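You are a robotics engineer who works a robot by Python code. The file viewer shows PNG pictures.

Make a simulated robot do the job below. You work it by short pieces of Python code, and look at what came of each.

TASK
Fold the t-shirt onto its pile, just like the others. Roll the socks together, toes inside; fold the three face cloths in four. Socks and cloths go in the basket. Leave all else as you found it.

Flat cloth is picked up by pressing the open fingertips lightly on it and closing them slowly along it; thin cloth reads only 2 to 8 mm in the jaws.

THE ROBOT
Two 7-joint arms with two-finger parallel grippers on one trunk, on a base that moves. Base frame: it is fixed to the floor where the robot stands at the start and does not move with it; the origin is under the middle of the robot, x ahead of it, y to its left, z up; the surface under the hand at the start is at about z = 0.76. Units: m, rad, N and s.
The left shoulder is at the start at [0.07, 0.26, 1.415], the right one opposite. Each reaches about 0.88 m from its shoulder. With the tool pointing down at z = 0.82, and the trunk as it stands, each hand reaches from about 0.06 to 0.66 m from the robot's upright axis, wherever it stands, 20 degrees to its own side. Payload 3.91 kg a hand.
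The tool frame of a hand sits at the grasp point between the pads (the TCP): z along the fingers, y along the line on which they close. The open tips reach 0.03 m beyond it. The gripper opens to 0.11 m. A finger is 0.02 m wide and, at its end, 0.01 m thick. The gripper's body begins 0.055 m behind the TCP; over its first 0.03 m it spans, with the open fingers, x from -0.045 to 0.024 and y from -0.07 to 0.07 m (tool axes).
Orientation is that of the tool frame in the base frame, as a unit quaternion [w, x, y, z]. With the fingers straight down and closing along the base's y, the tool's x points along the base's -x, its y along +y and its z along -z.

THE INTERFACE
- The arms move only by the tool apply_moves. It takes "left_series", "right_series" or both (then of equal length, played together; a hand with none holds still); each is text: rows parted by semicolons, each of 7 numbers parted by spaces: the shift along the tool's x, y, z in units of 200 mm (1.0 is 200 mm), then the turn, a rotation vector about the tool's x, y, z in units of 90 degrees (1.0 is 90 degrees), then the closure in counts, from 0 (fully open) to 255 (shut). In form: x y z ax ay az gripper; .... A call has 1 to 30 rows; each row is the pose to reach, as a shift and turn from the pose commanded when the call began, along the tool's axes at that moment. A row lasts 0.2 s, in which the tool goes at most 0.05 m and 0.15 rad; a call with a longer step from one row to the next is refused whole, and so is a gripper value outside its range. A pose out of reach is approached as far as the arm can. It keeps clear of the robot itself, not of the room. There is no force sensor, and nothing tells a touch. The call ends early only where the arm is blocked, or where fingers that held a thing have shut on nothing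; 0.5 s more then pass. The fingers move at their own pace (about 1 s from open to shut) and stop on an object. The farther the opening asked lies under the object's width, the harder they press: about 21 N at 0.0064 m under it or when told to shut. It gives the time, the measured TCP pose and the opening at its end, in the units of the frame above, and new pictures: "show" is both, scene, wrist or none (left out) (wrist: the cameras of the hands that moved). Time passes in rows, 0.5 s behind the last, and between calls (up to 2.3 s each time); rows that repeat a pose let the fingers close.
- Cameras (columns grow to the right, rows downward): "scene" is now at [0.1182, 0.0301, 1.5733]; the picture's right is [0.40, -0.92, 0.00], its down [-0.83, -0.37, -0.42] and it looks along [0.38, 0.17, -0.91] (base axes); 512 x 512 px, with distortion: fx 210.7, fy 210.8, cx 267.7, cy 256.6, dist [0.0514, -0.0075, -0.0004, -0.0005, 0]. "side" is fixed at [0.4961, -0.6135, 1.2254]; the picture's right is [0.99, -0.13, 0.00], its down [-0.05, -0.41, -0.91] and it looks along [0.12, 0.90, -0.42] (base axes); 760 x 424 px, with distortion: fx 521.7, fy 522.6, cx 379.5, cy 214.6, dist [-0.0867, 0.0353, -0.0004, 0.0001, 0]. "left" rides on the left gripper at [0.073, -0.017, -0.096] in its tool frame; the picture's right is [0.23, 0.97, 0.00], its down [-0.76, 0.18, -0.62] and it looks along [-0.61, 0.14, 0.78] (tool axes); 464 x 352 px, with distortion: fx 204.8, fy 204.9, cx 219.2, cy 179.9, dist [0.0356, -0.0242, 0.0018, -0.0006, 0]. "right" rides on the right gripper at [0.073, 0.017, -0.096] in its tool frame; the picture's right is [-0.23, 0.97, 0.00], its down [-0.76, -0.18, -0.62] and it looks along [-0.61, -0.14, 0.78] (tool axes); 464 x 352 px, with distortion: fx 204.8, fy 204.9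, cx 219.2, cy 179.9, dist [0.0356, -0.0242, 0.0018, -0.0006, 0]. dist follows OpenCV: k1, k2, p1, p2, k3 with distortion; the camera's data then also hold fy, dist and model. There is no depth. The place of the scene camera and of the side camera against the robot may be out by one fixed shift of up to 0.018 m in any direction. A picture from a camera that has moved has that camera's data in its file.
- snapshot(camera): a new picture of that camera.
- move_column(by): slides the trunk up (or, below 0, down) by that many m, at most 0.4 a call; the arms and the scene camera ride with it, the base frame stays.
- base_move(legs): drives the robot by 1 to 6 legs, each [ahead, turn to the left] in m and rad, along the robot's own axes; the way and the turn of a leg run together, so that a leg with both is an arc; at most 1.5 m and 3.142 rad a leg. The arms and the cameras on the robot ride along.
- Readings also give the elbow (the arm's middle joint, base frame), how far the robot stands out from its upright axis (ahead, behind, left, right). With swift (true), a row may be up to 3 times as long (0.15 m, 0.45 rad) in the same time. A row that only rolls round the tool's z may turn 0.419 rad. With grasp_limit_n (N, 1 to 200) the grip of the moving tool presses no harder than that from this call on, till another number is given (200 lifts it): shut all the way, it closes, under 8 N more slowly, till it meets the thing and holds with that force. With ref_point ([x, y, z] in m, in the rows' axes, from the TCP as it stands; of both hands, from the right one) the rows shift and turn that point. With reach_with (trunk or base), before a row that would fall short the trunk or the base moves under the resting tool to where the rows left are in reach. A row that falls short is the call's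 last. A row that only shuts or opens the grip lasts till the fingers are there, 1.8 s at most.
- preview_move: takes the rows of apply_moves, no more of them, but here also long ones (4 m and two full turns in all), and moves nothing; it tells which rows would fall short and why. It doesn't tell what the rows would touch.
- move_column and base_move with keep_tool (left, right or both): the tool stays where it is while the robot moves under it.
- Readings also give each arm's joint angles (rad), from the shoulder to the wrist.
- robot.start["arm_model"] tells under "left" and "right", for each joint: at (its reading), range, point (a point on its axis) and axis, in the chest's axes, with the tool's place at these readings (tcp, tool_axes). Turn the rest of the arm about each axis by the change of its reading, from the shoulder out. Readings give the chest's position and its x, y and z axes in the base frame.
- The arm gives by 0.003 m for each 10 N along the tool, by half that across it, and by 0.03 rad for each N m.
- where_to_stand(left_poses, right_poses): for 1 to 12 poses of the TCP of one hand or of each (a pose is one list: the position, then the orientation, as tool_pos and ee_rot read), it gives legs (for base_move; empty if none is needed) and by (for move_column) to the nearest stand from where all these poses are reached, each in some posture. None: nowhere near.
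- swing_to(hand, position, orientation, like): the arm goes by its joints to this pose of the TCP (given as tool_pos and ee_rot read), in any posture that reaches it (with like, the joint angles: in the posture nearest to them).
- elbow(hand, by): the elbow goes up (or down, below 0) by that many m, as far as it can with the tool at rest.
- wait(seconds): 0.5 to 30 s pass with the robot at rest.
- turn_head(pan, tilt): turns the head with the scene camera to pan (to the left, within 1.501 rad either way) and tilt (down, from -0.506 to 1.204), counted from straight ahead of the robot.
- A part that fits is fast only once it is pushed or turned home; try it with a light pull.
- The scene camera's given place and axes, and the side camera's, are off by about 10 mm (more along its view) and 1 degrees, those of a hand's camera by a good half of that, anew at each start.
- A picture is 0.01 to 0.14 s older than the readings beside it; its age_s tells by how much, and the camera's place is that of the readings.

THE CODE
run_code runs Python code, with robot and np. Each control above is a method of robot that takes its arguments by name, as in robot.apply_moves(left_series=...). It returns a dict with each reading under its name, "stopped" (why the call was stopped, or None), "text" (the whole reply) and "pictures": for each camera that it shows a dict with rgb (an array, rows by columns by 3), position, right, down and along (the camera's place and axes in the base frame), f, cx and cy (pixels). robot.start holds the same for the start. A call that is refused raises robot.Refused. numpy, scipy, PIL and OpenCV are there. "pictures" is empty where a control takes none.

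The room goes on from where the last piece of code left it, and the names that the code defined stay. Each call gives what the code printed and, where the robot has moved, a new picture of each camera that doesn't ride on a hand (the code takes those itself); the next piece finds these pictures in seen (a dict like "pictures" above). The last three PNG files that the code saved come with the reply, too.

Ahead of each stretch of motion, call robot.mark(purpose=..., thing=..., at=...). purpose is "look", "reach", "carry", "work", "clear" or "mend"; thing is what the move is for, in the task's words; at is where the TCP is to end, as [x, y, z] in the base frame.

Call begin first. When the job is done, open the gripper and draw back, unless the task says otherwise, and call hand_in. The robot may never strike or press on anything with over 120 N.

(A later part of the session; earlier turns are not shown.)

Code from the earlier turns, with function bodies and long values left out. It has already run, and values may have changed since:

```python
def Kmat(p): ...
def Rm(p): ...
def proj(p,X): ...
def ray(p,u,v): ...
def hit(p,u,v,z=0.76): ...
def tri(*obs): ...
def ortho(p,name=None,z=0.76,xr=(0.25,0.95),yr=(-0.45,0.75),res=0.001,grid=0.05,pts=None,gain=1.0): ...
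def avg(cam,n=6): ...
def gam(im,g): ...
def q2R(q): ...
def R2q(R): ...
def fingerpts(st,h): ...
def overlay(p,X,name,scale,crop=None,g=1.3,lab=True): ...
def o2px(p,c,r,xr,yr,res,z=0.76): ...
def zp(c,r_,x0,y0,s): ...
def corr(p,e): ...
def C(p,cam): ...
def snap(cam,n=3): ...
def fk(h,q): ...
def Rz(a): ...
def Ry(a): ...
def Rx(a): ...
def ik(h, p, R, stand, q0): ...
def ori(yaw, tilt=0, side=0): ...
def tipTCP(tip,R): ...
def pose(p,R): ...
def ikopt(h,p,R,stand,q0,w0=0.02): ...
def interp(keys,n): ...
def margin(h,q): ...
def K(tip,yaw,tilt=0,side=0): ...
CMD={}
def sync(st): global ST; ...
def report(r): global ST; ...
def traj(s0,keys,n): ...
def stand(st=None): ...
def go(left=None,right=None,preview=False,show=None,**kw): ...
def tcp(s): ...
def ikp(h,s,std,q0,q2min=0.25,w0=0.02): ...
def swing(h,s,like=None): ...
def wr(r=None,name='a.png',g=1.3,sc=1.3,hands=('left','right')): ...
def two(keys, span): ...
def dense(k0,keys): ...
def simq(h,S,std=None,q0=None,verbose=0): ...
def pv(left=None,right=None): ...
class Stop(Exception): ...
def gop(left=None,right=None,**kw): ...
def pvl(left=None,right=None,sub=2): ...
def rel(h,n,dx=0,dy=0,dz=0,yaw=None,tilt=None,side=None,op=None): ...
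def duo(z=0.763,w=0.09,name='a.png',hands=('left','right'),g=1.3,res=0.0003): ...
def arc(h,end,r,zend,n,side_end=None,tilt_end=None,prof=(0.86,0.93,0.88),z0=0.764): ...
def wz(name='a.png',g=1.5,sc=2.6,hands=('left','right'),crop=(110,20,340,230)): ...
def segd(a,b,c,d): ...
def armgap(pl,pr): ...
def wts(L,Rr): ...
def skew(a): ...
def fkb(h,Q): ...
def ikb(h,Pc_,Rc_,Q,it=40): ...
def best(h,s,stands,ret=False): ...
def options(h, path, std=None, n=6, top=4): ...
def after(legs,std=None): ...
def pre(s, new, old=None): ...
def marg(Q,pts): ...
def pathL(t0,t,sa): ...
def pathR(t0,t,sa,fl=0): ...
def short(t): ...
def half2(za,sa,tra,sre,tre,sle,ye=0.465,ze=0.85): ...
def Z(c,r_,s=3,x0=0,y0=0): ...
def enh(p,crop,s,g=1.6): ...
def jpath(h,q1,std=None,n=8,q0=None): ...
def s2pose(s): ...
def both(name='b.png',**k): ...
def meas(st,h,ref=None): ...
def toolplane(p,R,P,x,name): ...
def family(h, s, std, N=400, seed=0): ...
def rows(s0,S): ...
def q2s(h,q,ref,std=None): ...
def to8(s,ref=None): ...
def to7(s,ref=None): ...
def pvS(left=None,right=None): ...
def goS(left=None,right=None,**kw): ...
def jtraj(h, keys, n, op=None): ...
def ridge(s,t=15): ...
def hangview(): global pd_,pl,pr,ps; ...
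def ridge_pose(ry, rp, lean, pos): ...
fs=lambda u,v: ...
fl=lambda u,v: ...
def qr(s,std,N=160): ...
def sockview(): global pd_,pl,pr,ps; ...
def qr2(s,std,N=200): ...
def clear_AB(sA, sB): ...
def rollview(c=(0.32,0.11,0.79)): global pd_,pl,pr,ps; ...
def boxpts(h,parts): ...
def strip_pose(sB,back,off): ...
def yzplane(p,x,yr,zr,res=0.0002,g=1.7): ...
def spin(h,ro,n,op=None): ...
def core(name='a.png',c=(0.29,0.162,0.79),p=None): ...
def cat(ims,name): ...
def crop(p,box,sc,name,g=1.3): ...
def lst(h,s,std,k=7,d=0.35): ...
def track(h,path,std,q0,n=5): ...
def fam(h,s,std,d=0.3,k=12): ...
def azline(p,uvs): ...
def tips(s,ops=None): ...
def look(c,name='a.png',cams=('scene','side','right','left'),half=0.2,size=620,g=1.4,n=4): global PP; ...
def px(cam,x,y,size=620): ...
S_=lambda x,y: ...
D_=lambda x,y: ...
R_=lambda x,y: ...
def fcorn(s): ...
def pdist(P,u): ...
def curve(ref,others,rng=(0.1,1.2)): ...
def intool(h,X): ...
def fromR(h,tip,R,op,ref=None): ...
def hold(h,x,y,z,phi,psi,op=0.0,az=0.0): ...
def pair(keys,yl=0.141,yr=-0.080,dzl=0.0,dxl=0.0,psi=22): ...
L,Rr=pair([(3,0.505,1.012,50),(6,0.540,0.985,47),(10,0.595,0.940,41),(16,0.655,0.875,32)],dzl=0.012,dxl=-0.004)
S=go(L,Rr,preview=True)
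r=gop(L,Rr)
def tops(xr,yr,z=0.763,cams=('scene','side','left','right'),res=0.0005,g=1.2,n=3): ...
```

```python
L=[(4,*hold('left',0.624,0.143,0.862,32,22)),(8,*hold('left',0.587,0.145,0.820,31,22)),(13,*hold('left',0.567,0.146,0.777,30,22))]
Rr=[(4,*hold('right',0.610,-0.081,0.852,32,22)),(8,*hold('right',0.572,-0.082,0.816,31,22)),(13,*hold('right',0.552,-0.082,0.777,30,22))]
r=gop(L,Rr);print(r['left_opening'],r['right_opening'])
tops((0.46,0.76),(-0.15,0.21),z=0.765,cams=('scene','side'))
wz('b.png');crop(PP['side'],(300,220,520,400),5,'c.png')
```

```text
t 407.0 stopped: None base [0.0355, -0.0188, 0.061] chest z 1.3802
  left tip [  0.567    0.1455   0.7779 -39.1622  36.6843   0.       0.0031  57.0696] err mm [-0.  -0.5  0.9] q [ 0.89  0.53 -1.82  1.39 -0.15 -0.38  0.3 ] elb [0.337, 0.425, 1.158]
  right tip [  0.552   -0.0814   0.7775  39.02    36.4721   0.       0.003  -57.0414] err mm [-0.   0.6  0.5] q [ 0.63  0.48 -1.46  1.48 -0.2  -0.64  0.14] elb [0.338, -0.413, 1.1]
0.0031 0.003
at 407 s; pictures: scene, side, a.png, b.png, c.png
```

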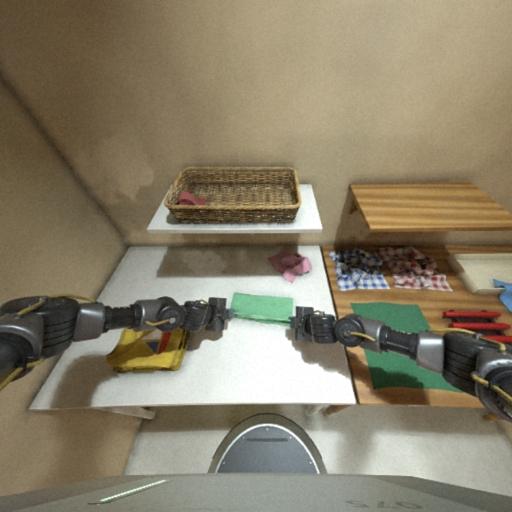

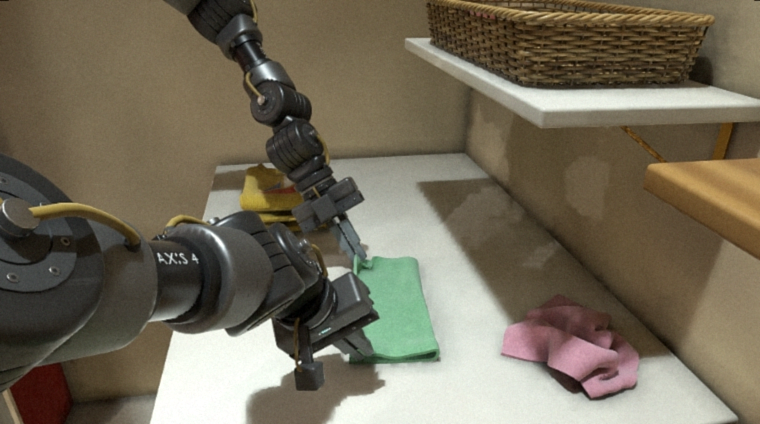

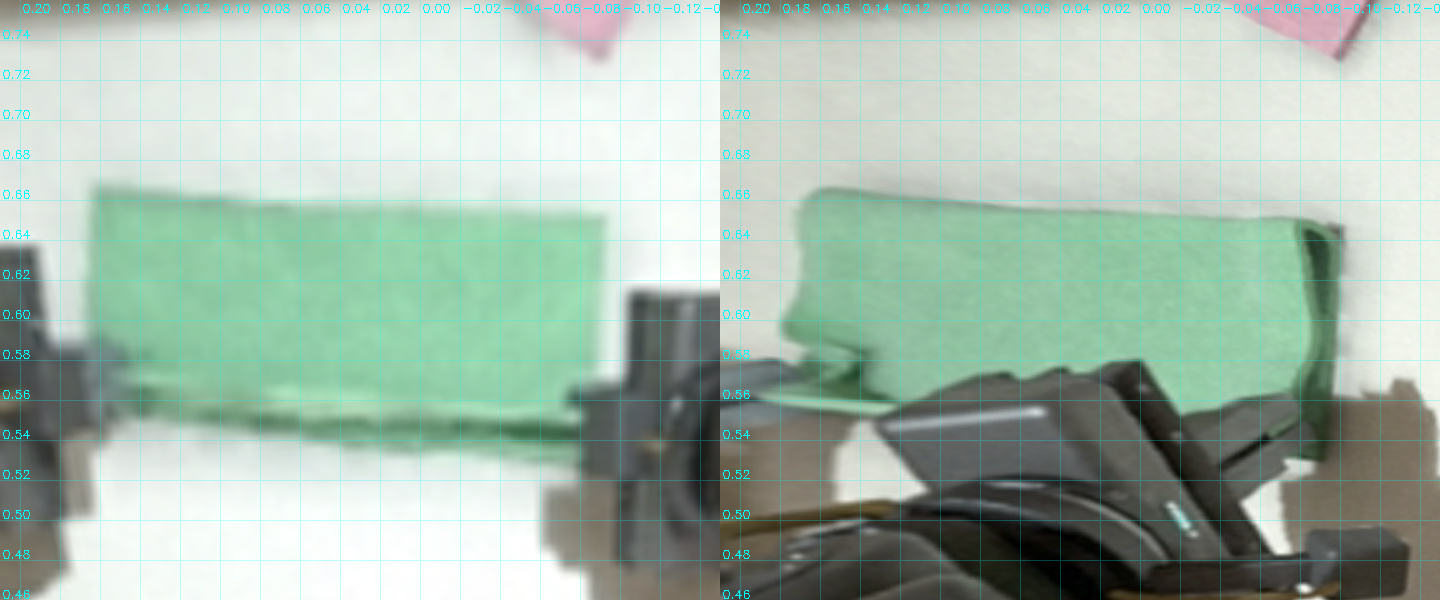

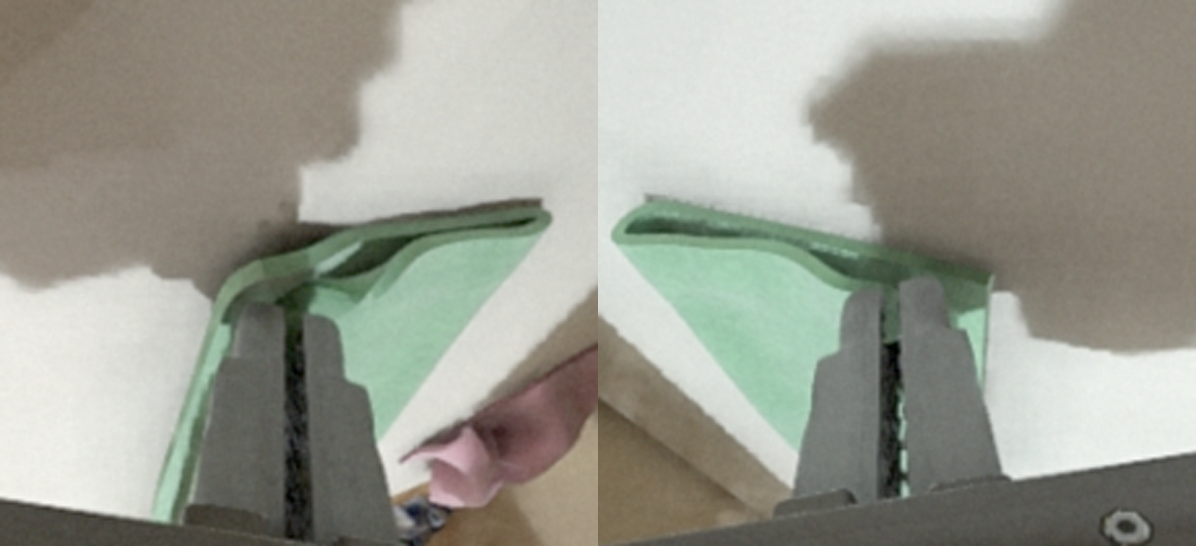

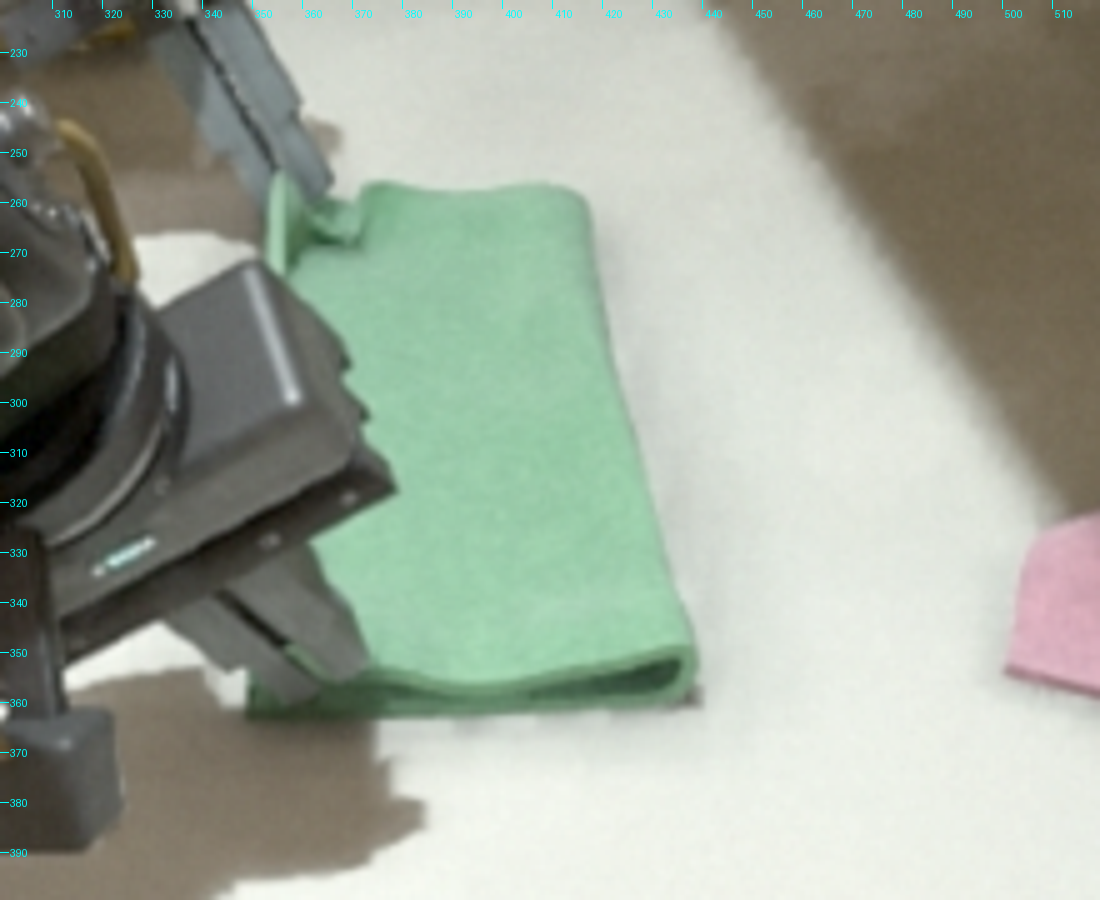

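```python
robot.mark(purpose='clear',thing='green face cloth (folded in half)',at=tcp(hold('right',0.51,-0.09,0.835,30,22,0.03)))
L=[(3,*hold('left',0.564,0.147,0.780,30,22,0.018)),(6,*hold('left',0.546,0.152,0.793,30,22,0.024)),(10,*hold('left',0.515,0.170,0.85,32,22,0.035))]
Rr=[(3,*hold('right',0.550,-0.082,0.780,30,22,0.018)),(6,*hold('right',0.531,-0.085,0.793,30,22,0.024)),(10,*hold('right',0.515,-0.085,0.85,28,20,0.035))]
r=gop(L,Rr)
tops((0.48,0.72),(-0.13,0.20),z=0.767,res=0.00045)
crop(PP['side'],(300,220,520,400),5,'c.png')
```

```text
t 409.7 stopped: None base [0.0355, -0.0188, 0.061] chest z 1.3795
  left tip [  0.5145   0.1698   0.8498 -37.183   37.8302   0.       0.0335  59.248 ] err mm [-0.5 -0.2 -0.2] q [ 0.94  0.74 -1.83  1.81 -0.15 -0.59  0.29] elb [0.31, 0.491, 1.196]
  right tip [  0.5153  -0.0859   0.8503  38.1229  33.9573   0.       0.0361 -57.0476] err mm [ 0.3 -0.9  0.3] q [ 0.67  0.58 -1.39  1.82 -0.48 -0.89  0.37] elb [0.342, -0.443, 1.121]
at 410 s; pictures: scene, side, a.png, b.png, c.png
```

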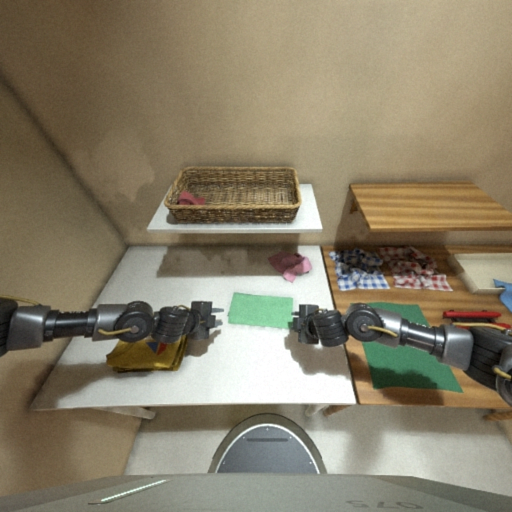

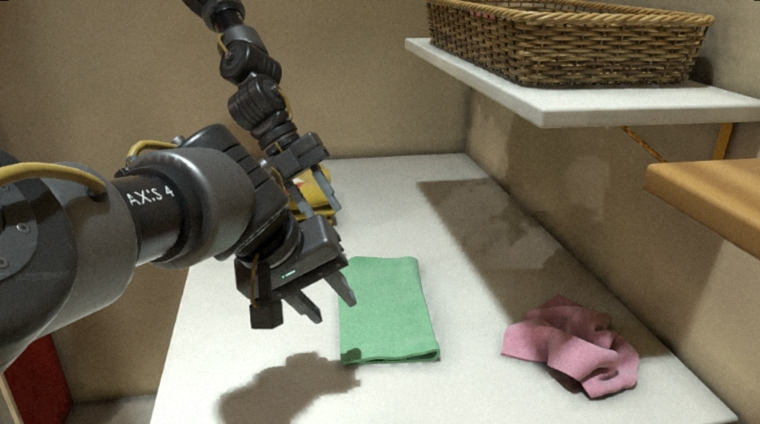

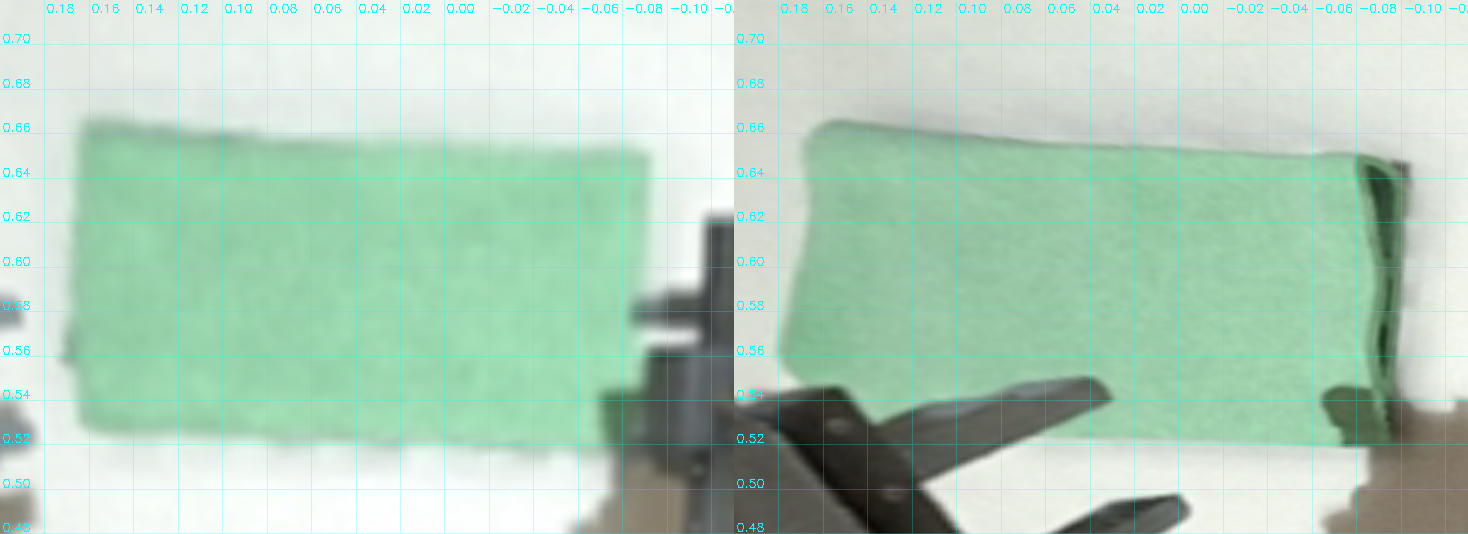

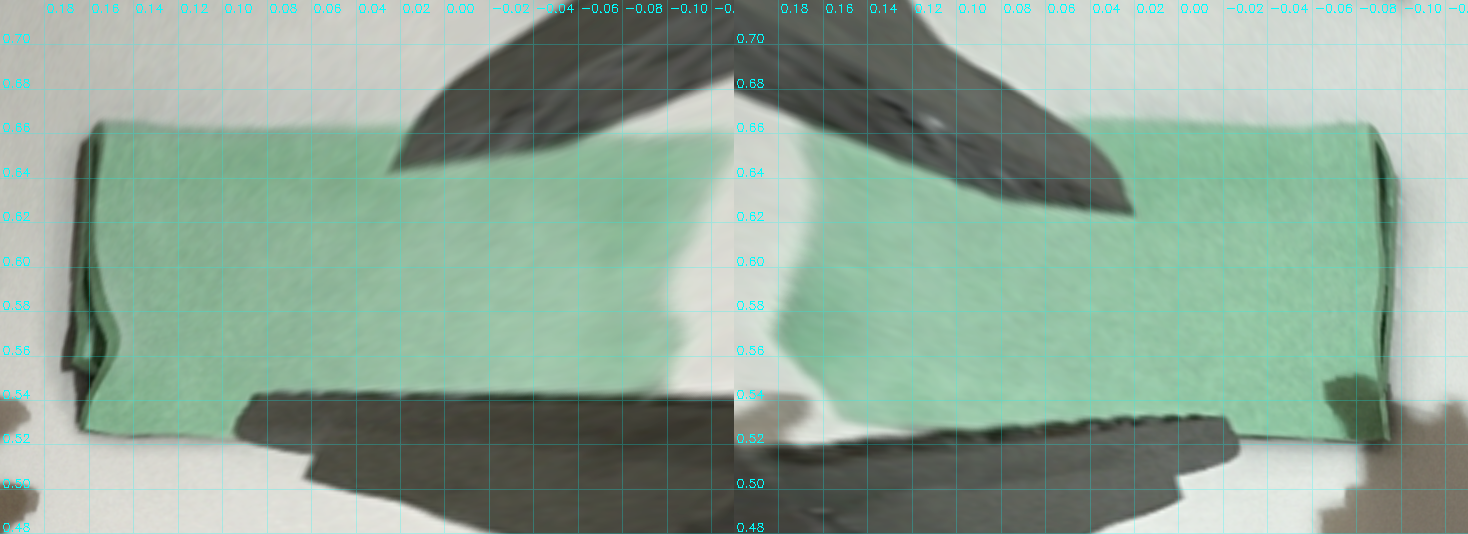

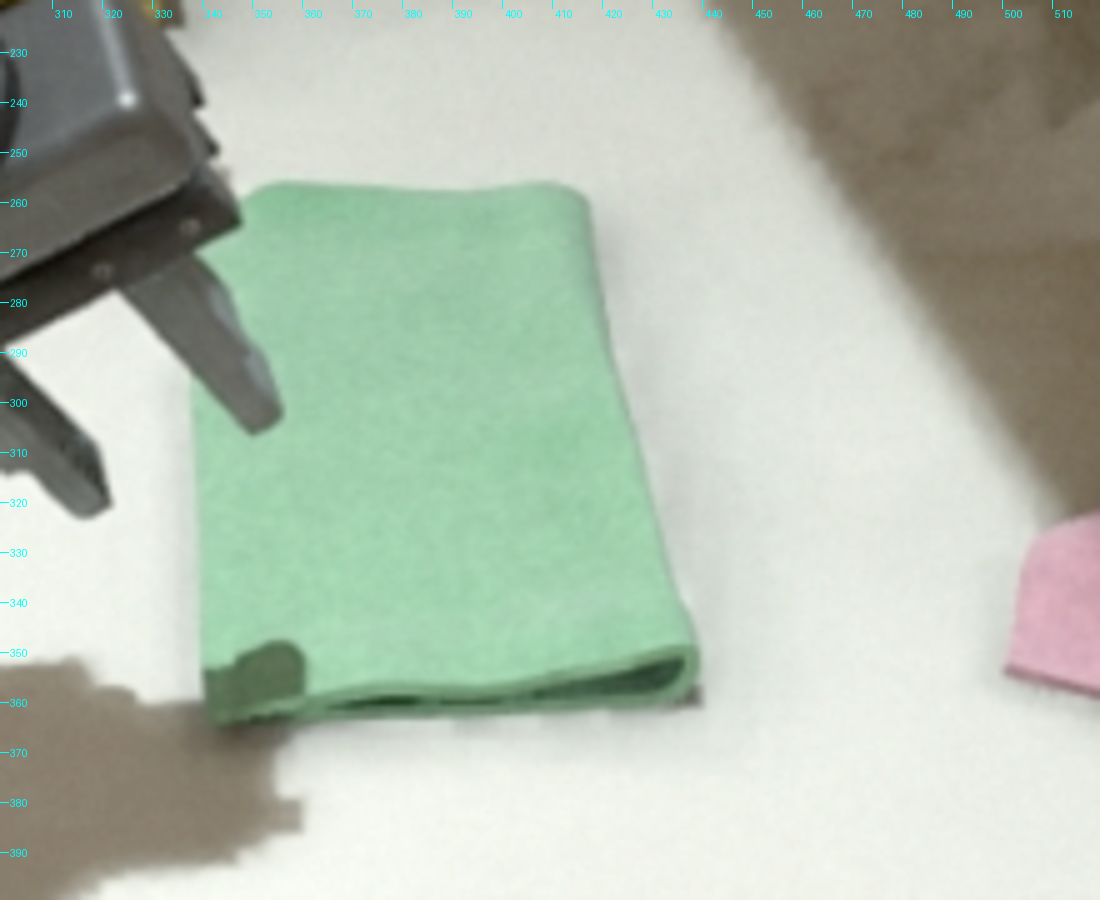

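```python
pl=snap('left',6);pr=snap('right',6)
u=proj(pl,np.array([[0.59,0.16,0.765]]))[0];print(u)
crop(pl,(int(u[0])-80,max(0,int(u[1])-45),int(u[0])+70,int(u[1])+45),9,'a.png',1.5)
u=proj(pr,np.array([[0.585,-0.09,0.765]]))[0];print(u)
crop(pr,(int(u[0])-80,max(0,int(u[1])-45),int(u[0])+70,int(u[1])+45),9,'b.png',1.5)
```

```text
[246.1209  71.9312]
[192.6407  61.4773]
at 410 s; pictures: a.png, b.png
```

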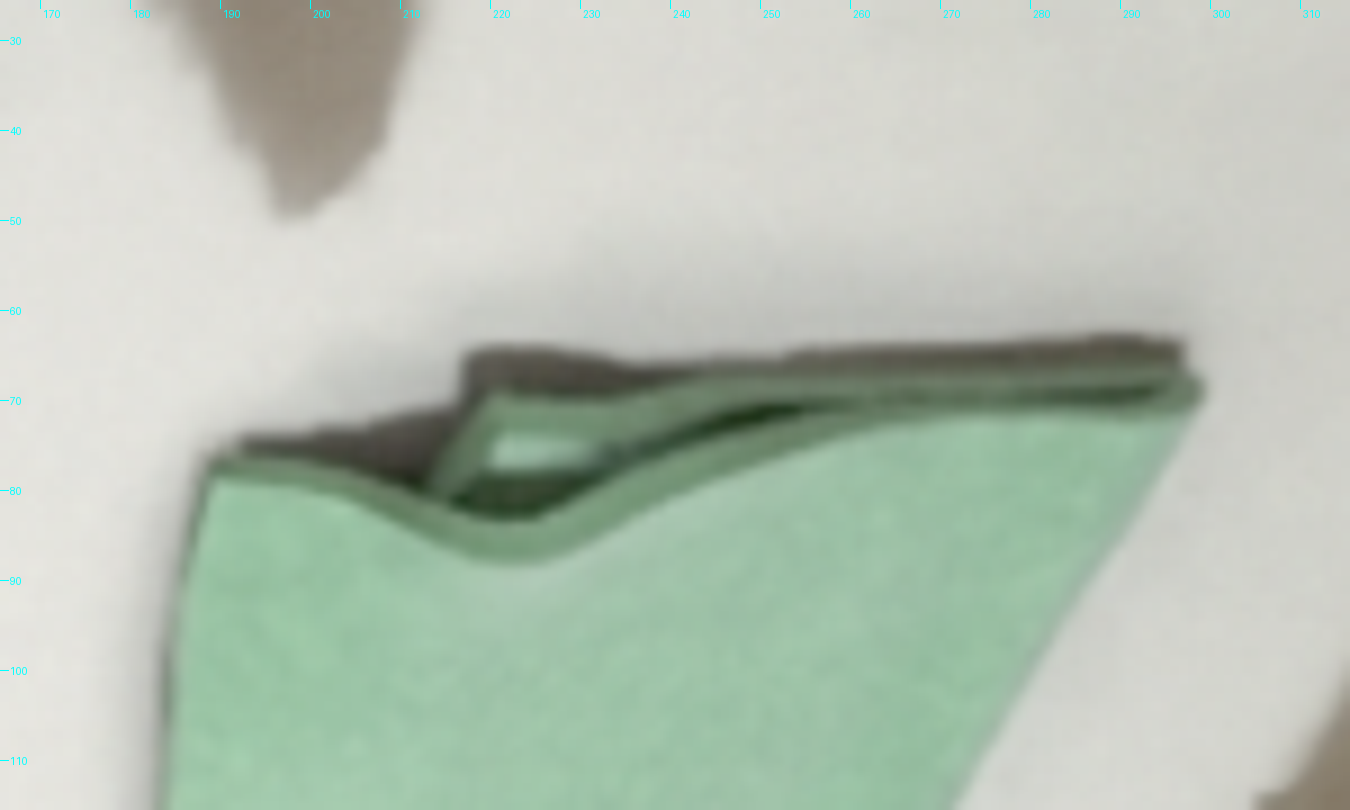

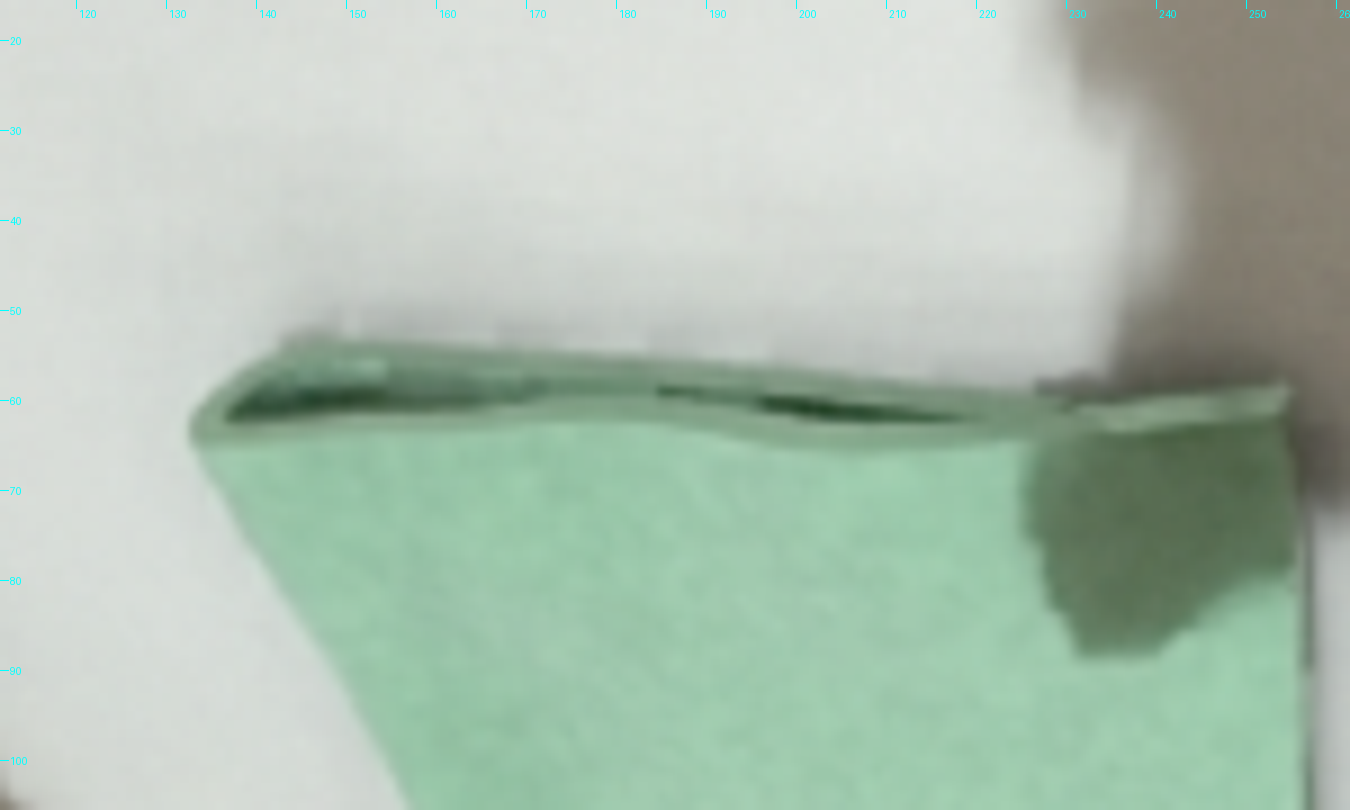

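```python
Pn=[0.598,0.034,0.7675,-3,20,0,0.052,0]
Rr=[(5,0.55,-0.03,0.845,20,28,0,0.046,-30),(10,0.590,0.032,0.805,-2,21,0,0.052,-2),(13,*Pn)]
S=go(None,Rr,preview=True)['right'];Q=simq('right',S,verbose=13)
print([round(float(clear_AB(a,CMD['left'])),2) for a in S])
s7=to7(np.array(Pn,float));print(s7)
K=[(6,0.590,0.034,0.92,-3,20,5,0),(14,0.575,0.05,1.16,-3,22,30,0),(20,0.61,0.09,1.335,0,25,38,0),(25,0.78,0.17,1.335,3,23,34,0),(28,0.812,0.20,1.25,3,20,26,0),(34,0.812,0.11,1.14,3,20,26,0)]
S2=traj(s7,K,34);Q2=simq('right',S2,q0=Q[-1],verbose=3)
```

```text
right max step [0.021 0.217]
every row is in reach
r 13 [ 0.61 -0.13 -0.99  0.83 -0.29 -1.11  1.36] 0.0 elb [ 0.34 -0.19  1.09] wr [0.52 0.04 0.97]
[0.22, 0.2, 0.17, 0.15, 0.13, 0.11, 0.09, 0.07, 0.07, 0.06, 0.07, 0.08, 0.08]
[ 0.598   0.034   0.7675 -3.     20.     -0.      0.052 ]
r 3 [ 0.57 -0.08 -0.85  1.13 -0.43 -1.33  1.37] 0.0 elb [ 0.34 -0.21  1.07] wr [0.52 0.03 1.04]
r 6 [ 0.48 -0.14 -0.56  1.43 -0.61 -1.59  1.29] 0.0 elb [ 0.31 -0.19  1.06] wr [0.51 0.02 1.13]
r 9 [ 0.4  -0.34 -0.24  1.68 -0.71 -1.79  1.05] 0.0 elb [ 0.28 -0.13  1.07] wr [ 0.51 -0.01  1.21]
r 12 [ 0.43 -0.37 -0.33  1.9   0.04 -1.91  0.41] 0.0 elb [ 0.28 -0.12  1.08] wr [ 0.5  -0.04  1.29]
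r 15 [ 0.58 -0.38 -0.39  1.95  0.38 -1.99  0.22] 0.019 elb [ 0.32 -0.11  1.11] wr [ 0.5  -0.05  1.35]
r 18 [ 0.83 -0.38 -0.47  1.86  0.7  -1.99  0.08] 0.054 elb [ 0.38 -0.11  1.17] wr [ 0.51 -0.04  1.43]
r 21 [ 0.98 -0.38 -0.47  1.71  0.84 -1.99 -0.03] 0.054 elb [ 0.42 -0.1   1.23] wr [ 0.55 -0.02  1.46]
r 24 [ 1.25 -0.38 -0.44  1.18  1.45 -1.99 -0.69] 0.099 elb [ 0.45 -0.1   1.3 ] wr [ 0.61 -0.03  1.48]
r 27 [ 1.24 -0.38 -0.51  1.08  1.45 -1.99 -0.68] 0.152 elb [ 0.45 -0.1   1.29] wr [ 0.62 -0.01  1.45]
r 30 [ 1.17 -0.38 -0.5   1.04  1.45 -1.99 -0.73] 0.148 elb [ 0.44 -0.1   1.27] wr [ 0.63 -0.01  1.41]
r 33 [ 1.38 -0.38  0.17  0.23 -0.21 -1.15  0.43] 0.031 elb [ 0.47 -0.12  1.38] wr [0.74 0.02 1.35]
r 34 [ 1.41 -0.38  0.27  0.17 -0.05 -1.12  0.23] 0.002 elb [ 0.47 -0.12  1.35] wr [0.75 0.01 1.33]
at 410 s; pictures: scene, side
```

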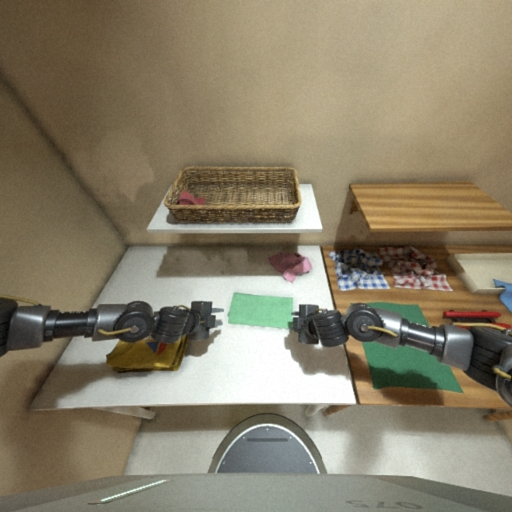

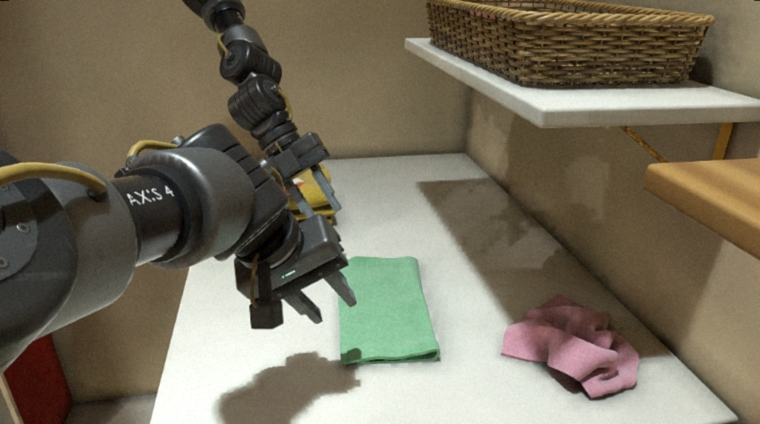

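```python
def basket_path(h,flip,yend,xend=0.80,tl=22,sd=22,ydir=None):
    sg=1 if h=='right' else -1
    ys=yend+sg*0.10
    P=[[0.595,0.034,0.765,-3,20,0,0],[0.59,0.034,0.90,-3,20,sg*8,0],[0.585,0.04+sg*0.0,1.14,-3,24,sg*30,0],[0.61,0.04+sg*0.02,1.33,0,28,sg*38,0],[xend-0.03,ys-sg*0.02,1.33,3,26,sg*34,0],[xend,ys,1.25,3,tl,sg*sd,0],[xend,yend,1.145,3,tl,sg*sd,0]]
    if flip: P=[[p[0],p[1],p[2],p[3]+180,-p[4],-p[5],0] for p in P]
    return P
for h,yend in(('right',0.10),('right',0.0),('left',0.08),('left',0.2)):
    for flip in(0,1):
        print('---',h,yend,'flip',flip);options(h,basket_path(h,flip,yend),top=2)
```

```text
--- right 0.1 flip 0
right -0.3 [ 0.85 -0.15 -1.47  0.7  -0.73 -0.8   2.12] -> [ 1.64 -0.35 -2.32  0.26 -0.68  0.71  2.66] elb [ 0.39 -0.17  1.14]
right -1.63 [ 0.55 -0.15 -0.92  0.86 -0.12 -1.13  1.14] -> [ 2.9  -0.36  0.32  0.03 -1.47  0.52 -0.67] elb [ 0.33 -0.18  1.07]
--- right 0.1 flip 1
right -0.31 [ 1.05 -0.28 -2.16  0.66 -0.8  -0.33 -0.38] -> [ 1.71 -0.29 -2.43  0.49 -0.48  0.67 -0.25] elb [ 0.41 -0.13  1.19]
right -0.31 [ 0.93 -0.19 -1.69  0.67 -0.79 -0.65 -0.8 ] -> [ 1.71 -0.29 -2.43  0.49 -0.48  0.67 -0.25] elb [ 0.4  -0.16  1.16]
--- right 0.0 flip 0
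right -0.21 [ 0.85 -0.15 -1.47  0.7  -0.73 -0.8   2.12] -> [ 1.61  0.03 -1.58  0.65 -1.07  0.12  2.17] elb [ 0.39 -0.17  1.14]
right -0.28 [ 0.47 -0.23 -0.77  0.85  0.24 -1.12  0.69] -> [ 1.08 -0.37  0.14  0.94  0.38 -1.58 -0.24] elb [ 0.3  -0.16  1.07]
--- right 0.0 flip 1
right -0.05 [ 1.05 -0.28 -2.16  0.66 -0.8  -0.33 -0.38] -> [ 1.62  0.03 -1.61  0.66 -1.05  0.14 -0.95] elb [ 0.41 -0.13  1.19]
right -0.05 [ 0.93 -0.19 -1.69  0.67 -0.79 -0.65 -0.8 ] -> [ 1.61  0.03 -1.58  0.65 -1.07  0.12 -0.97] elb [ 0.4  -0.16  1.16]
--- left 0.08 flip 0
left -0.2 [ 0.82  0.04 -1.42  0.94 -0.72 -0.8   1.87] -> [ 1.58  0.06 -1.43  0.58 -1.14  0.05  2.  ] elb [0.37 0.24 1.12]
left -0.34 [ 0.34 -0.24 -0.48  1.02  0.38 -1.08  0.05] -> [ 1.09 -0.34  0.18  0.94  0.41 -1.6  -0.34] elb [0.24 0.15 1.05]
--- left 0.08 flip 1
left 0.17 [ 1.12 -0.1  -2.18  0.95 -0.68 -0.37 -0.56] -> [ 1.72  0.09 -1.98  0.82 -0.81  0.37 -0.71] elb [0.42 0.2  1.2 ]
left 0.03 [ 0.92  0.01 -1.66  0.93 -0.75 -0.66 -1.03] -> [ 1.57  0.06 -1.43  0.59 -1.14  0.05 -1.14] elb [0.39 0.24 1.15]
--- left 0.2 flip 0
left -0.2 [ 0.82  0.04 -1.42  0.94 -0.72 -0.8   1.87] -> [ 1.54  0.24 -1.27  0.55 -1.24  0.01  1.75] elb [0.37 0.24 1.12]
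left -0.34 [ 0.34 -0.24 -0.48  1.02  0.38 -1.08  0.05] -> [ 1.09 -0.19  0.35  1.    0.17 -1.71 -0.32] elb [0.24 0.15 1.05]
--- left 0.2 flip 1
left 0.31 [ 1.05 -0.05 -1.99  0.94 -0.73 -0.47 -0.73] -> [ 1.67  0.3  -1.8   0.79 -0.96  0.35 -1.02] elb [0.41 0.22 1.18]
left 0.07 [ 0.92  0.01 -1.66  0.93 -0.75 -0.66 -1.03] -> [ 1.56  0.26 -1.37  0.6  -1.21  0.09 -1.32] elb [0.39 0.24 1.15]
at 410 s; pictures: none, as the robot has not moved
```

```python
Pn=[0.597,0.034,0.7675,-3,20,0,0.052,180]
L=[(9,0.555,0.10,0.85,-25,30,0,0.046,122),(17,0.588,0.036,0.80,-4,21,0,0.052,179)]
Rr=[(12,0.52,-0.135,0.87,42,45,0,0.04,-40)]
S=go(L,Rr,preview=True);Q=simq('left',S['left'],verbose=4)
print([round(float(clear_AB(a,b)),2) for a,b in zip(S['right'],S['left'])])
```

```text
left max step [0.015 0.124]
right max step [0.006 0.035]
every row is in reach
l 4 [ 1.02  0.63 -1.89  1.77 -0.24 -0.67  0.1 ] 0.0 elb [0.35 0.46 1.2 ] wr [0.42 0.22 1.03]
l 8 [ 1.14  0.44 -1.97  1.69 -0.45 -0.72 -0.09] 0.0 elb [0.4  0.4  1.22] wr [0.45 0.16 1.04]
l 12 [ 1.21  0.22 -2.04  1.5  -0.65 -0.66 -0.24] 0.0 elb [0.43 0.32 1.23] wr [0.48 0.1  1.03]
l 16 [ 1.2  -0.01 -2.13  1.19 -0.74 -0.49 -0.46] 0.0 elb [0.44 0.23 1.23] wr [0.51 0.05 1.01]
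l 17 [ 1.19 -0.03 -2.14  1.15 -0.75 -0.47 -0.49] 0.0 elb [0.43 0.23 1.22] wr [0.51 0.04 1.01]
[0.23, 0.22, 0.21, 0.2, 0.2, 0.19, 0.18, 0.17, 0.17, 0.16, 0.15, 0.14, 0.13, 0.12, 0.12, 0.11, 0.11]
at 410 s; pictures: scene, side
```

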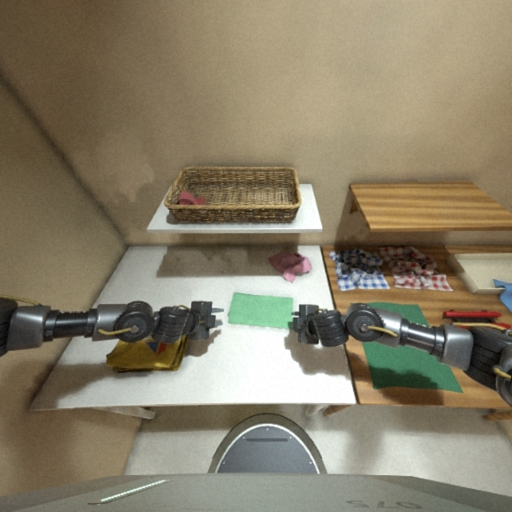

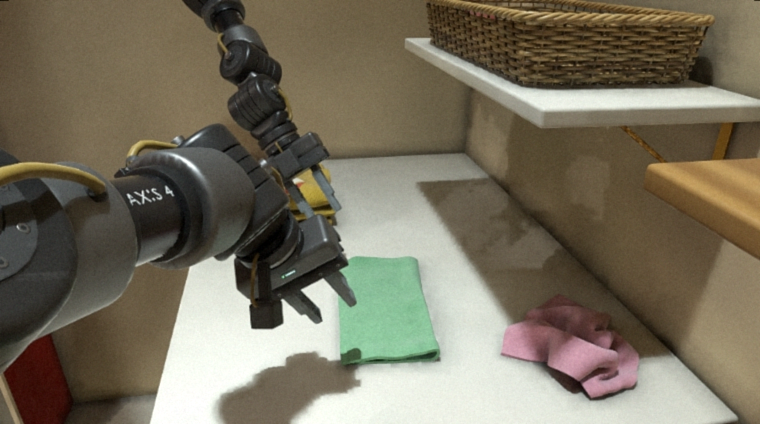

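```python
Pn=[0.600,0.034,0.7675,-3,20,0,0.056,180]
L=[(9,0.555,0.10,0.85,-25,30,0,0.046,122),(17,0.593,0.035,0.795,-4,21,0,0.056,179),(21,*Pn)]
robot.mark(purpose='reach',thing='green face cloth (middle line, for the second fold)',at=tcp(Pn))
r=gop(L,Rr)
wz('a.png')
```

```text
t 414.5 stopped: None base [0.0355, -0.0188, 0.061] chest z 1.3787
  left tip [  0.5994   0.0341   0.7688  -3.2177  20.0565   0.       0.0539 179.9258] err mm [-0.6  0.1  1.3] q [ 1.13 -0.09 -2.17  0.95 -0.69 -0.37 -0.57] elb [0.422, 0.203, 1.202]
  right tip [  0.5192  -0.1354   0.8706  41.815   45.0462   0.       0.039  -40.02  ] err mm [-0.8 -0.4  0.6] q [ 0.55  0.77 -1.37  1.9  -0.11 -0.67  0.31] elb [0.293, -0.509, 1.133]
at 415 s; pictures: scene, side, a.png
```

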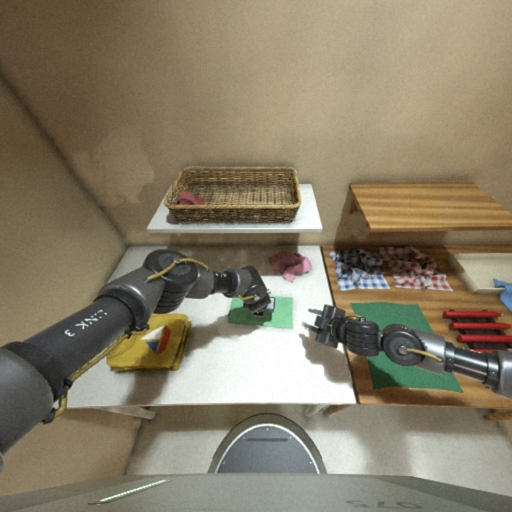

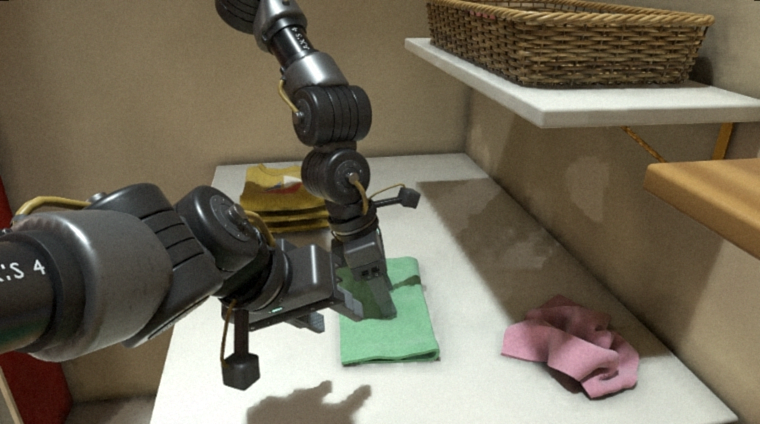

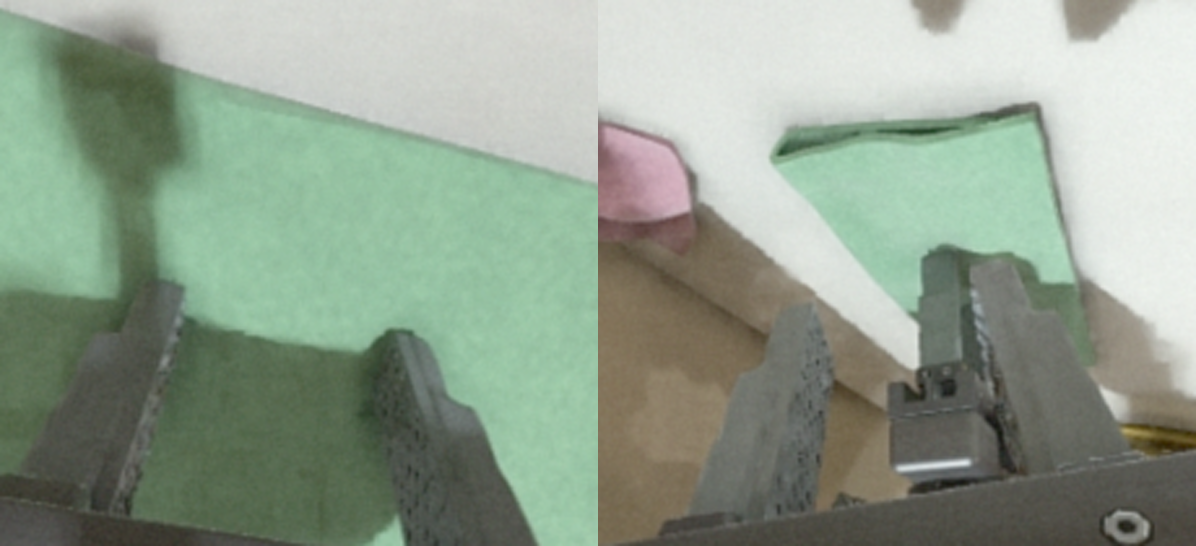

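```python
r=gop(left=[(1,0.600,0.034,0.7663,-3,20,0,0.054,180),(7,0.600,0.034,0.7660,-3,20,0,0.006,180),(9,0.600,0.034,0.7663,-3,20,0,0.0,180)])
print(r['left_opening'])
wz('a.png');crop(snap('side'),(300,220,520,400),5,'b.png')
```

```text
t 417.0 stopped: None base [0.0356, -0.0188, 0.061] chest z 1.3787
  left tip [  0.5998   0.0348   0.7687  -2.823   20.167    0.       0.0092 180.2042] err mm [-0.2  0.8  2.4] q [ 1.12 -0.09 -2.17  0.94 -0.69 -0.37 -0.58] elb [0.422, 0.202, 1.201]
  right tip [  0.5189  -0.1352   0.8709  41.9002  45.1564   0.       0.039  -40.1098] err mm [-1.1 -0.2  0.9] q [ 0.55  0.78 -1.37  1.9  -0.11 -0.67  0.31] elb [0.293, -0.509, 1.133]
0.0092
at 417 s; pictures: scene, side, a.png, b.png
```

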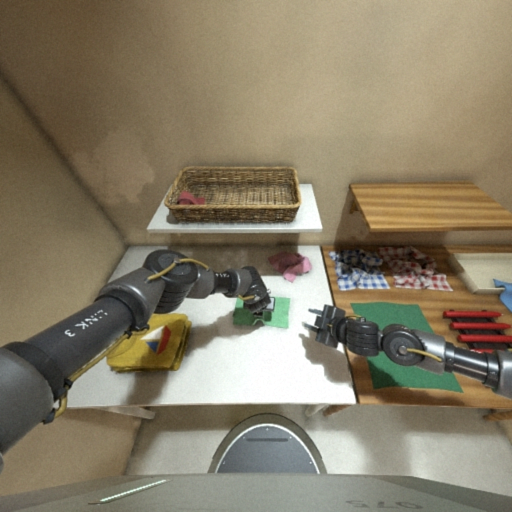

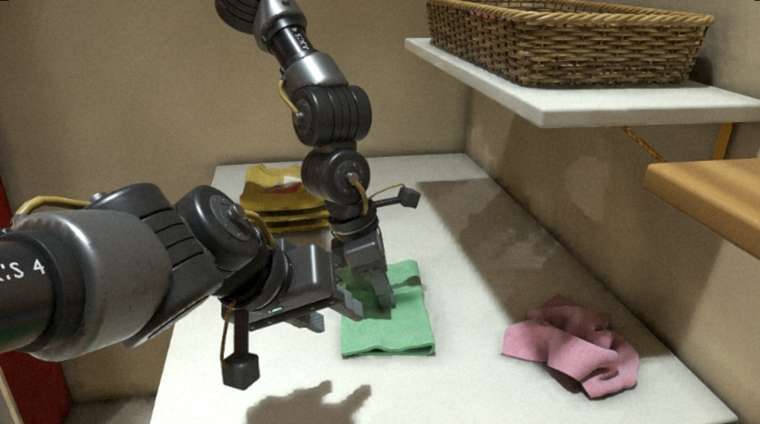

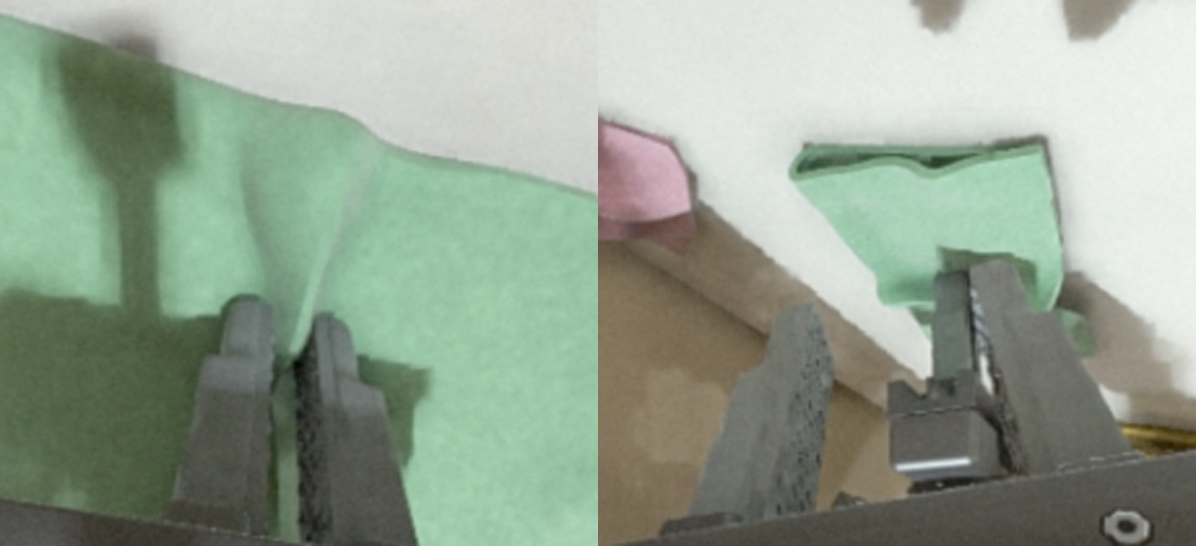

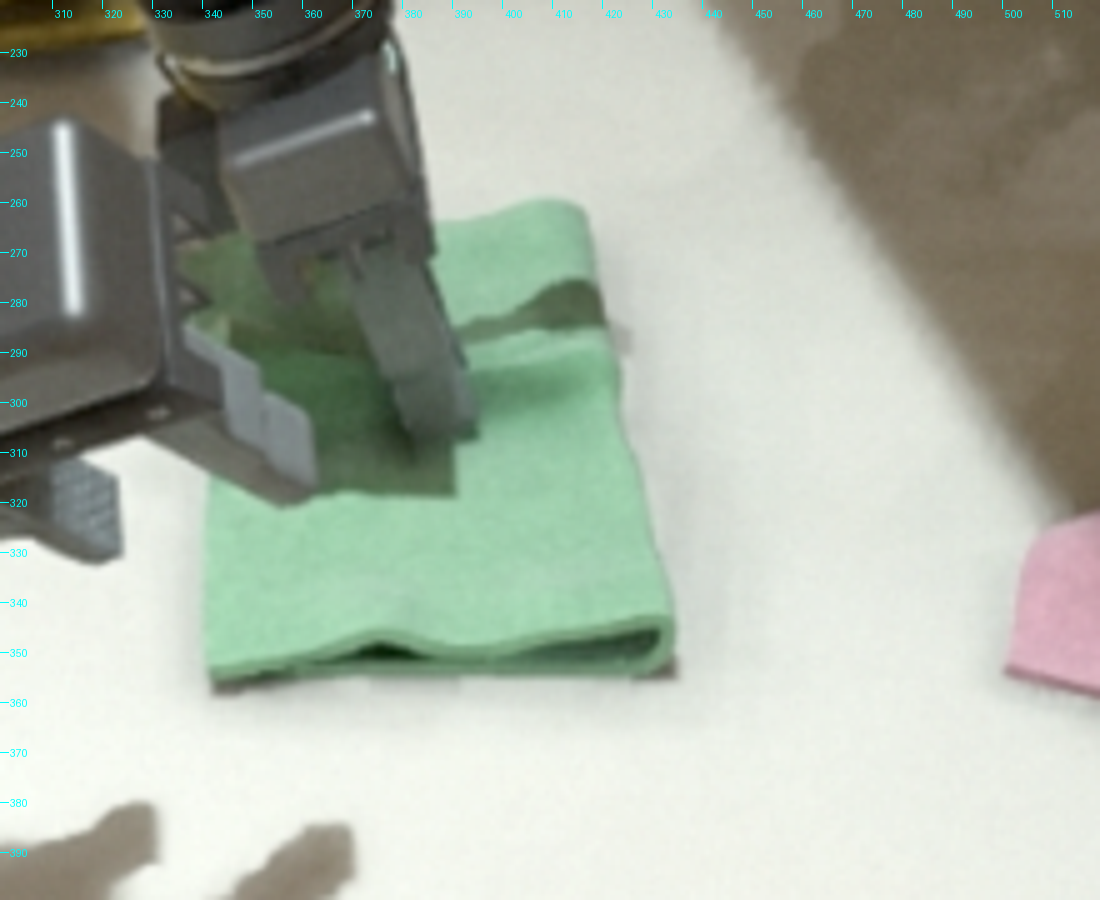

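```python
CMD['left']=to7(CMD['left'],np.array([0.6,0.034,0.766,177,-20,0,0]));print(CMD['left'])
robot.mark(purpose='work',thing='green face cloth (second fold)',at=tcp([0.592,0.036,0.92,177,-20,0,0]))
r=gop(left=[(3,0.600,0.034,0.785,177,-20,0,0),(10,0.592,0.036,0.925,177,-20,0,0)]);print(r['left_opening'])
```

```text
[  0.6      0.034    0.7663 177.     -20.       0.       0.    ]
t 419.4 stopped: None base [0.0355, -0.0188, 0.061] chest z 1.3787
  left tip [  0.5913   0.0362   0.9247 176.8651 -19.9238   0.0309   0.0077] err mm [-0.7  0.2 -0.3] q [ 1.41  0.04 -1.97  1.46 -1.05 -0.45 -0.29] elb [0.461, 0.253, 1.306]
  right tip [  0.5194  -0.1352   0.8707  41.815   45.0462   0.       0.039  -40.02  ] err mm [-0.6 -0.2  0.7] q [ 0.55  0.78 -1.37  1.9  -0.11 -0.67  0.31] elb [0.293, -0.509, 1.133]
0.0077
at 420 s; pictures: scene, side
```

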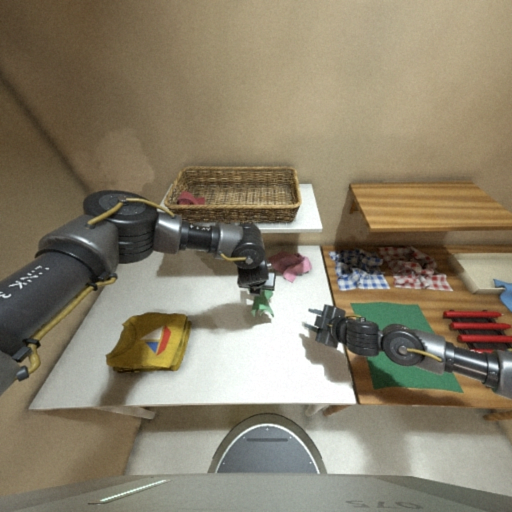

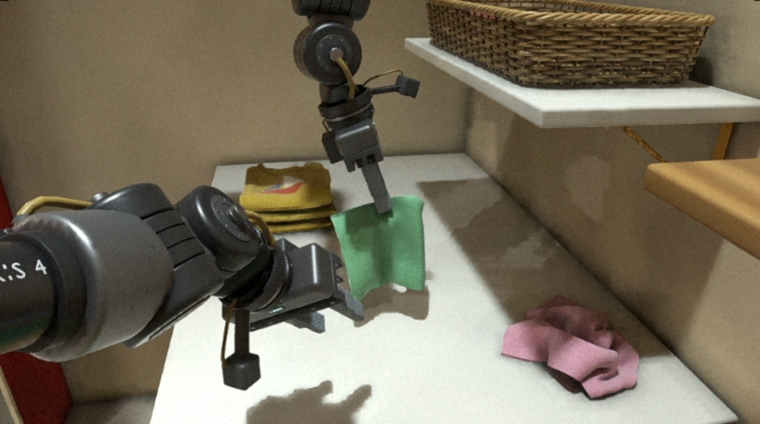

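```python
look([0.59,0.035,0.87],cams=('scene','side','right','left'),half=0.12,size=760,n=1)
```

```text
scene box (228, 264, 292, 328) scale 11.875
side box (298, 158, 466, 326) scale 4.524
right box (158, 112, 310, 264) scale 5.0
left box (88, 13, 342, 267) scale 2.992
at 421 s; pictures: a.png, b.png
```

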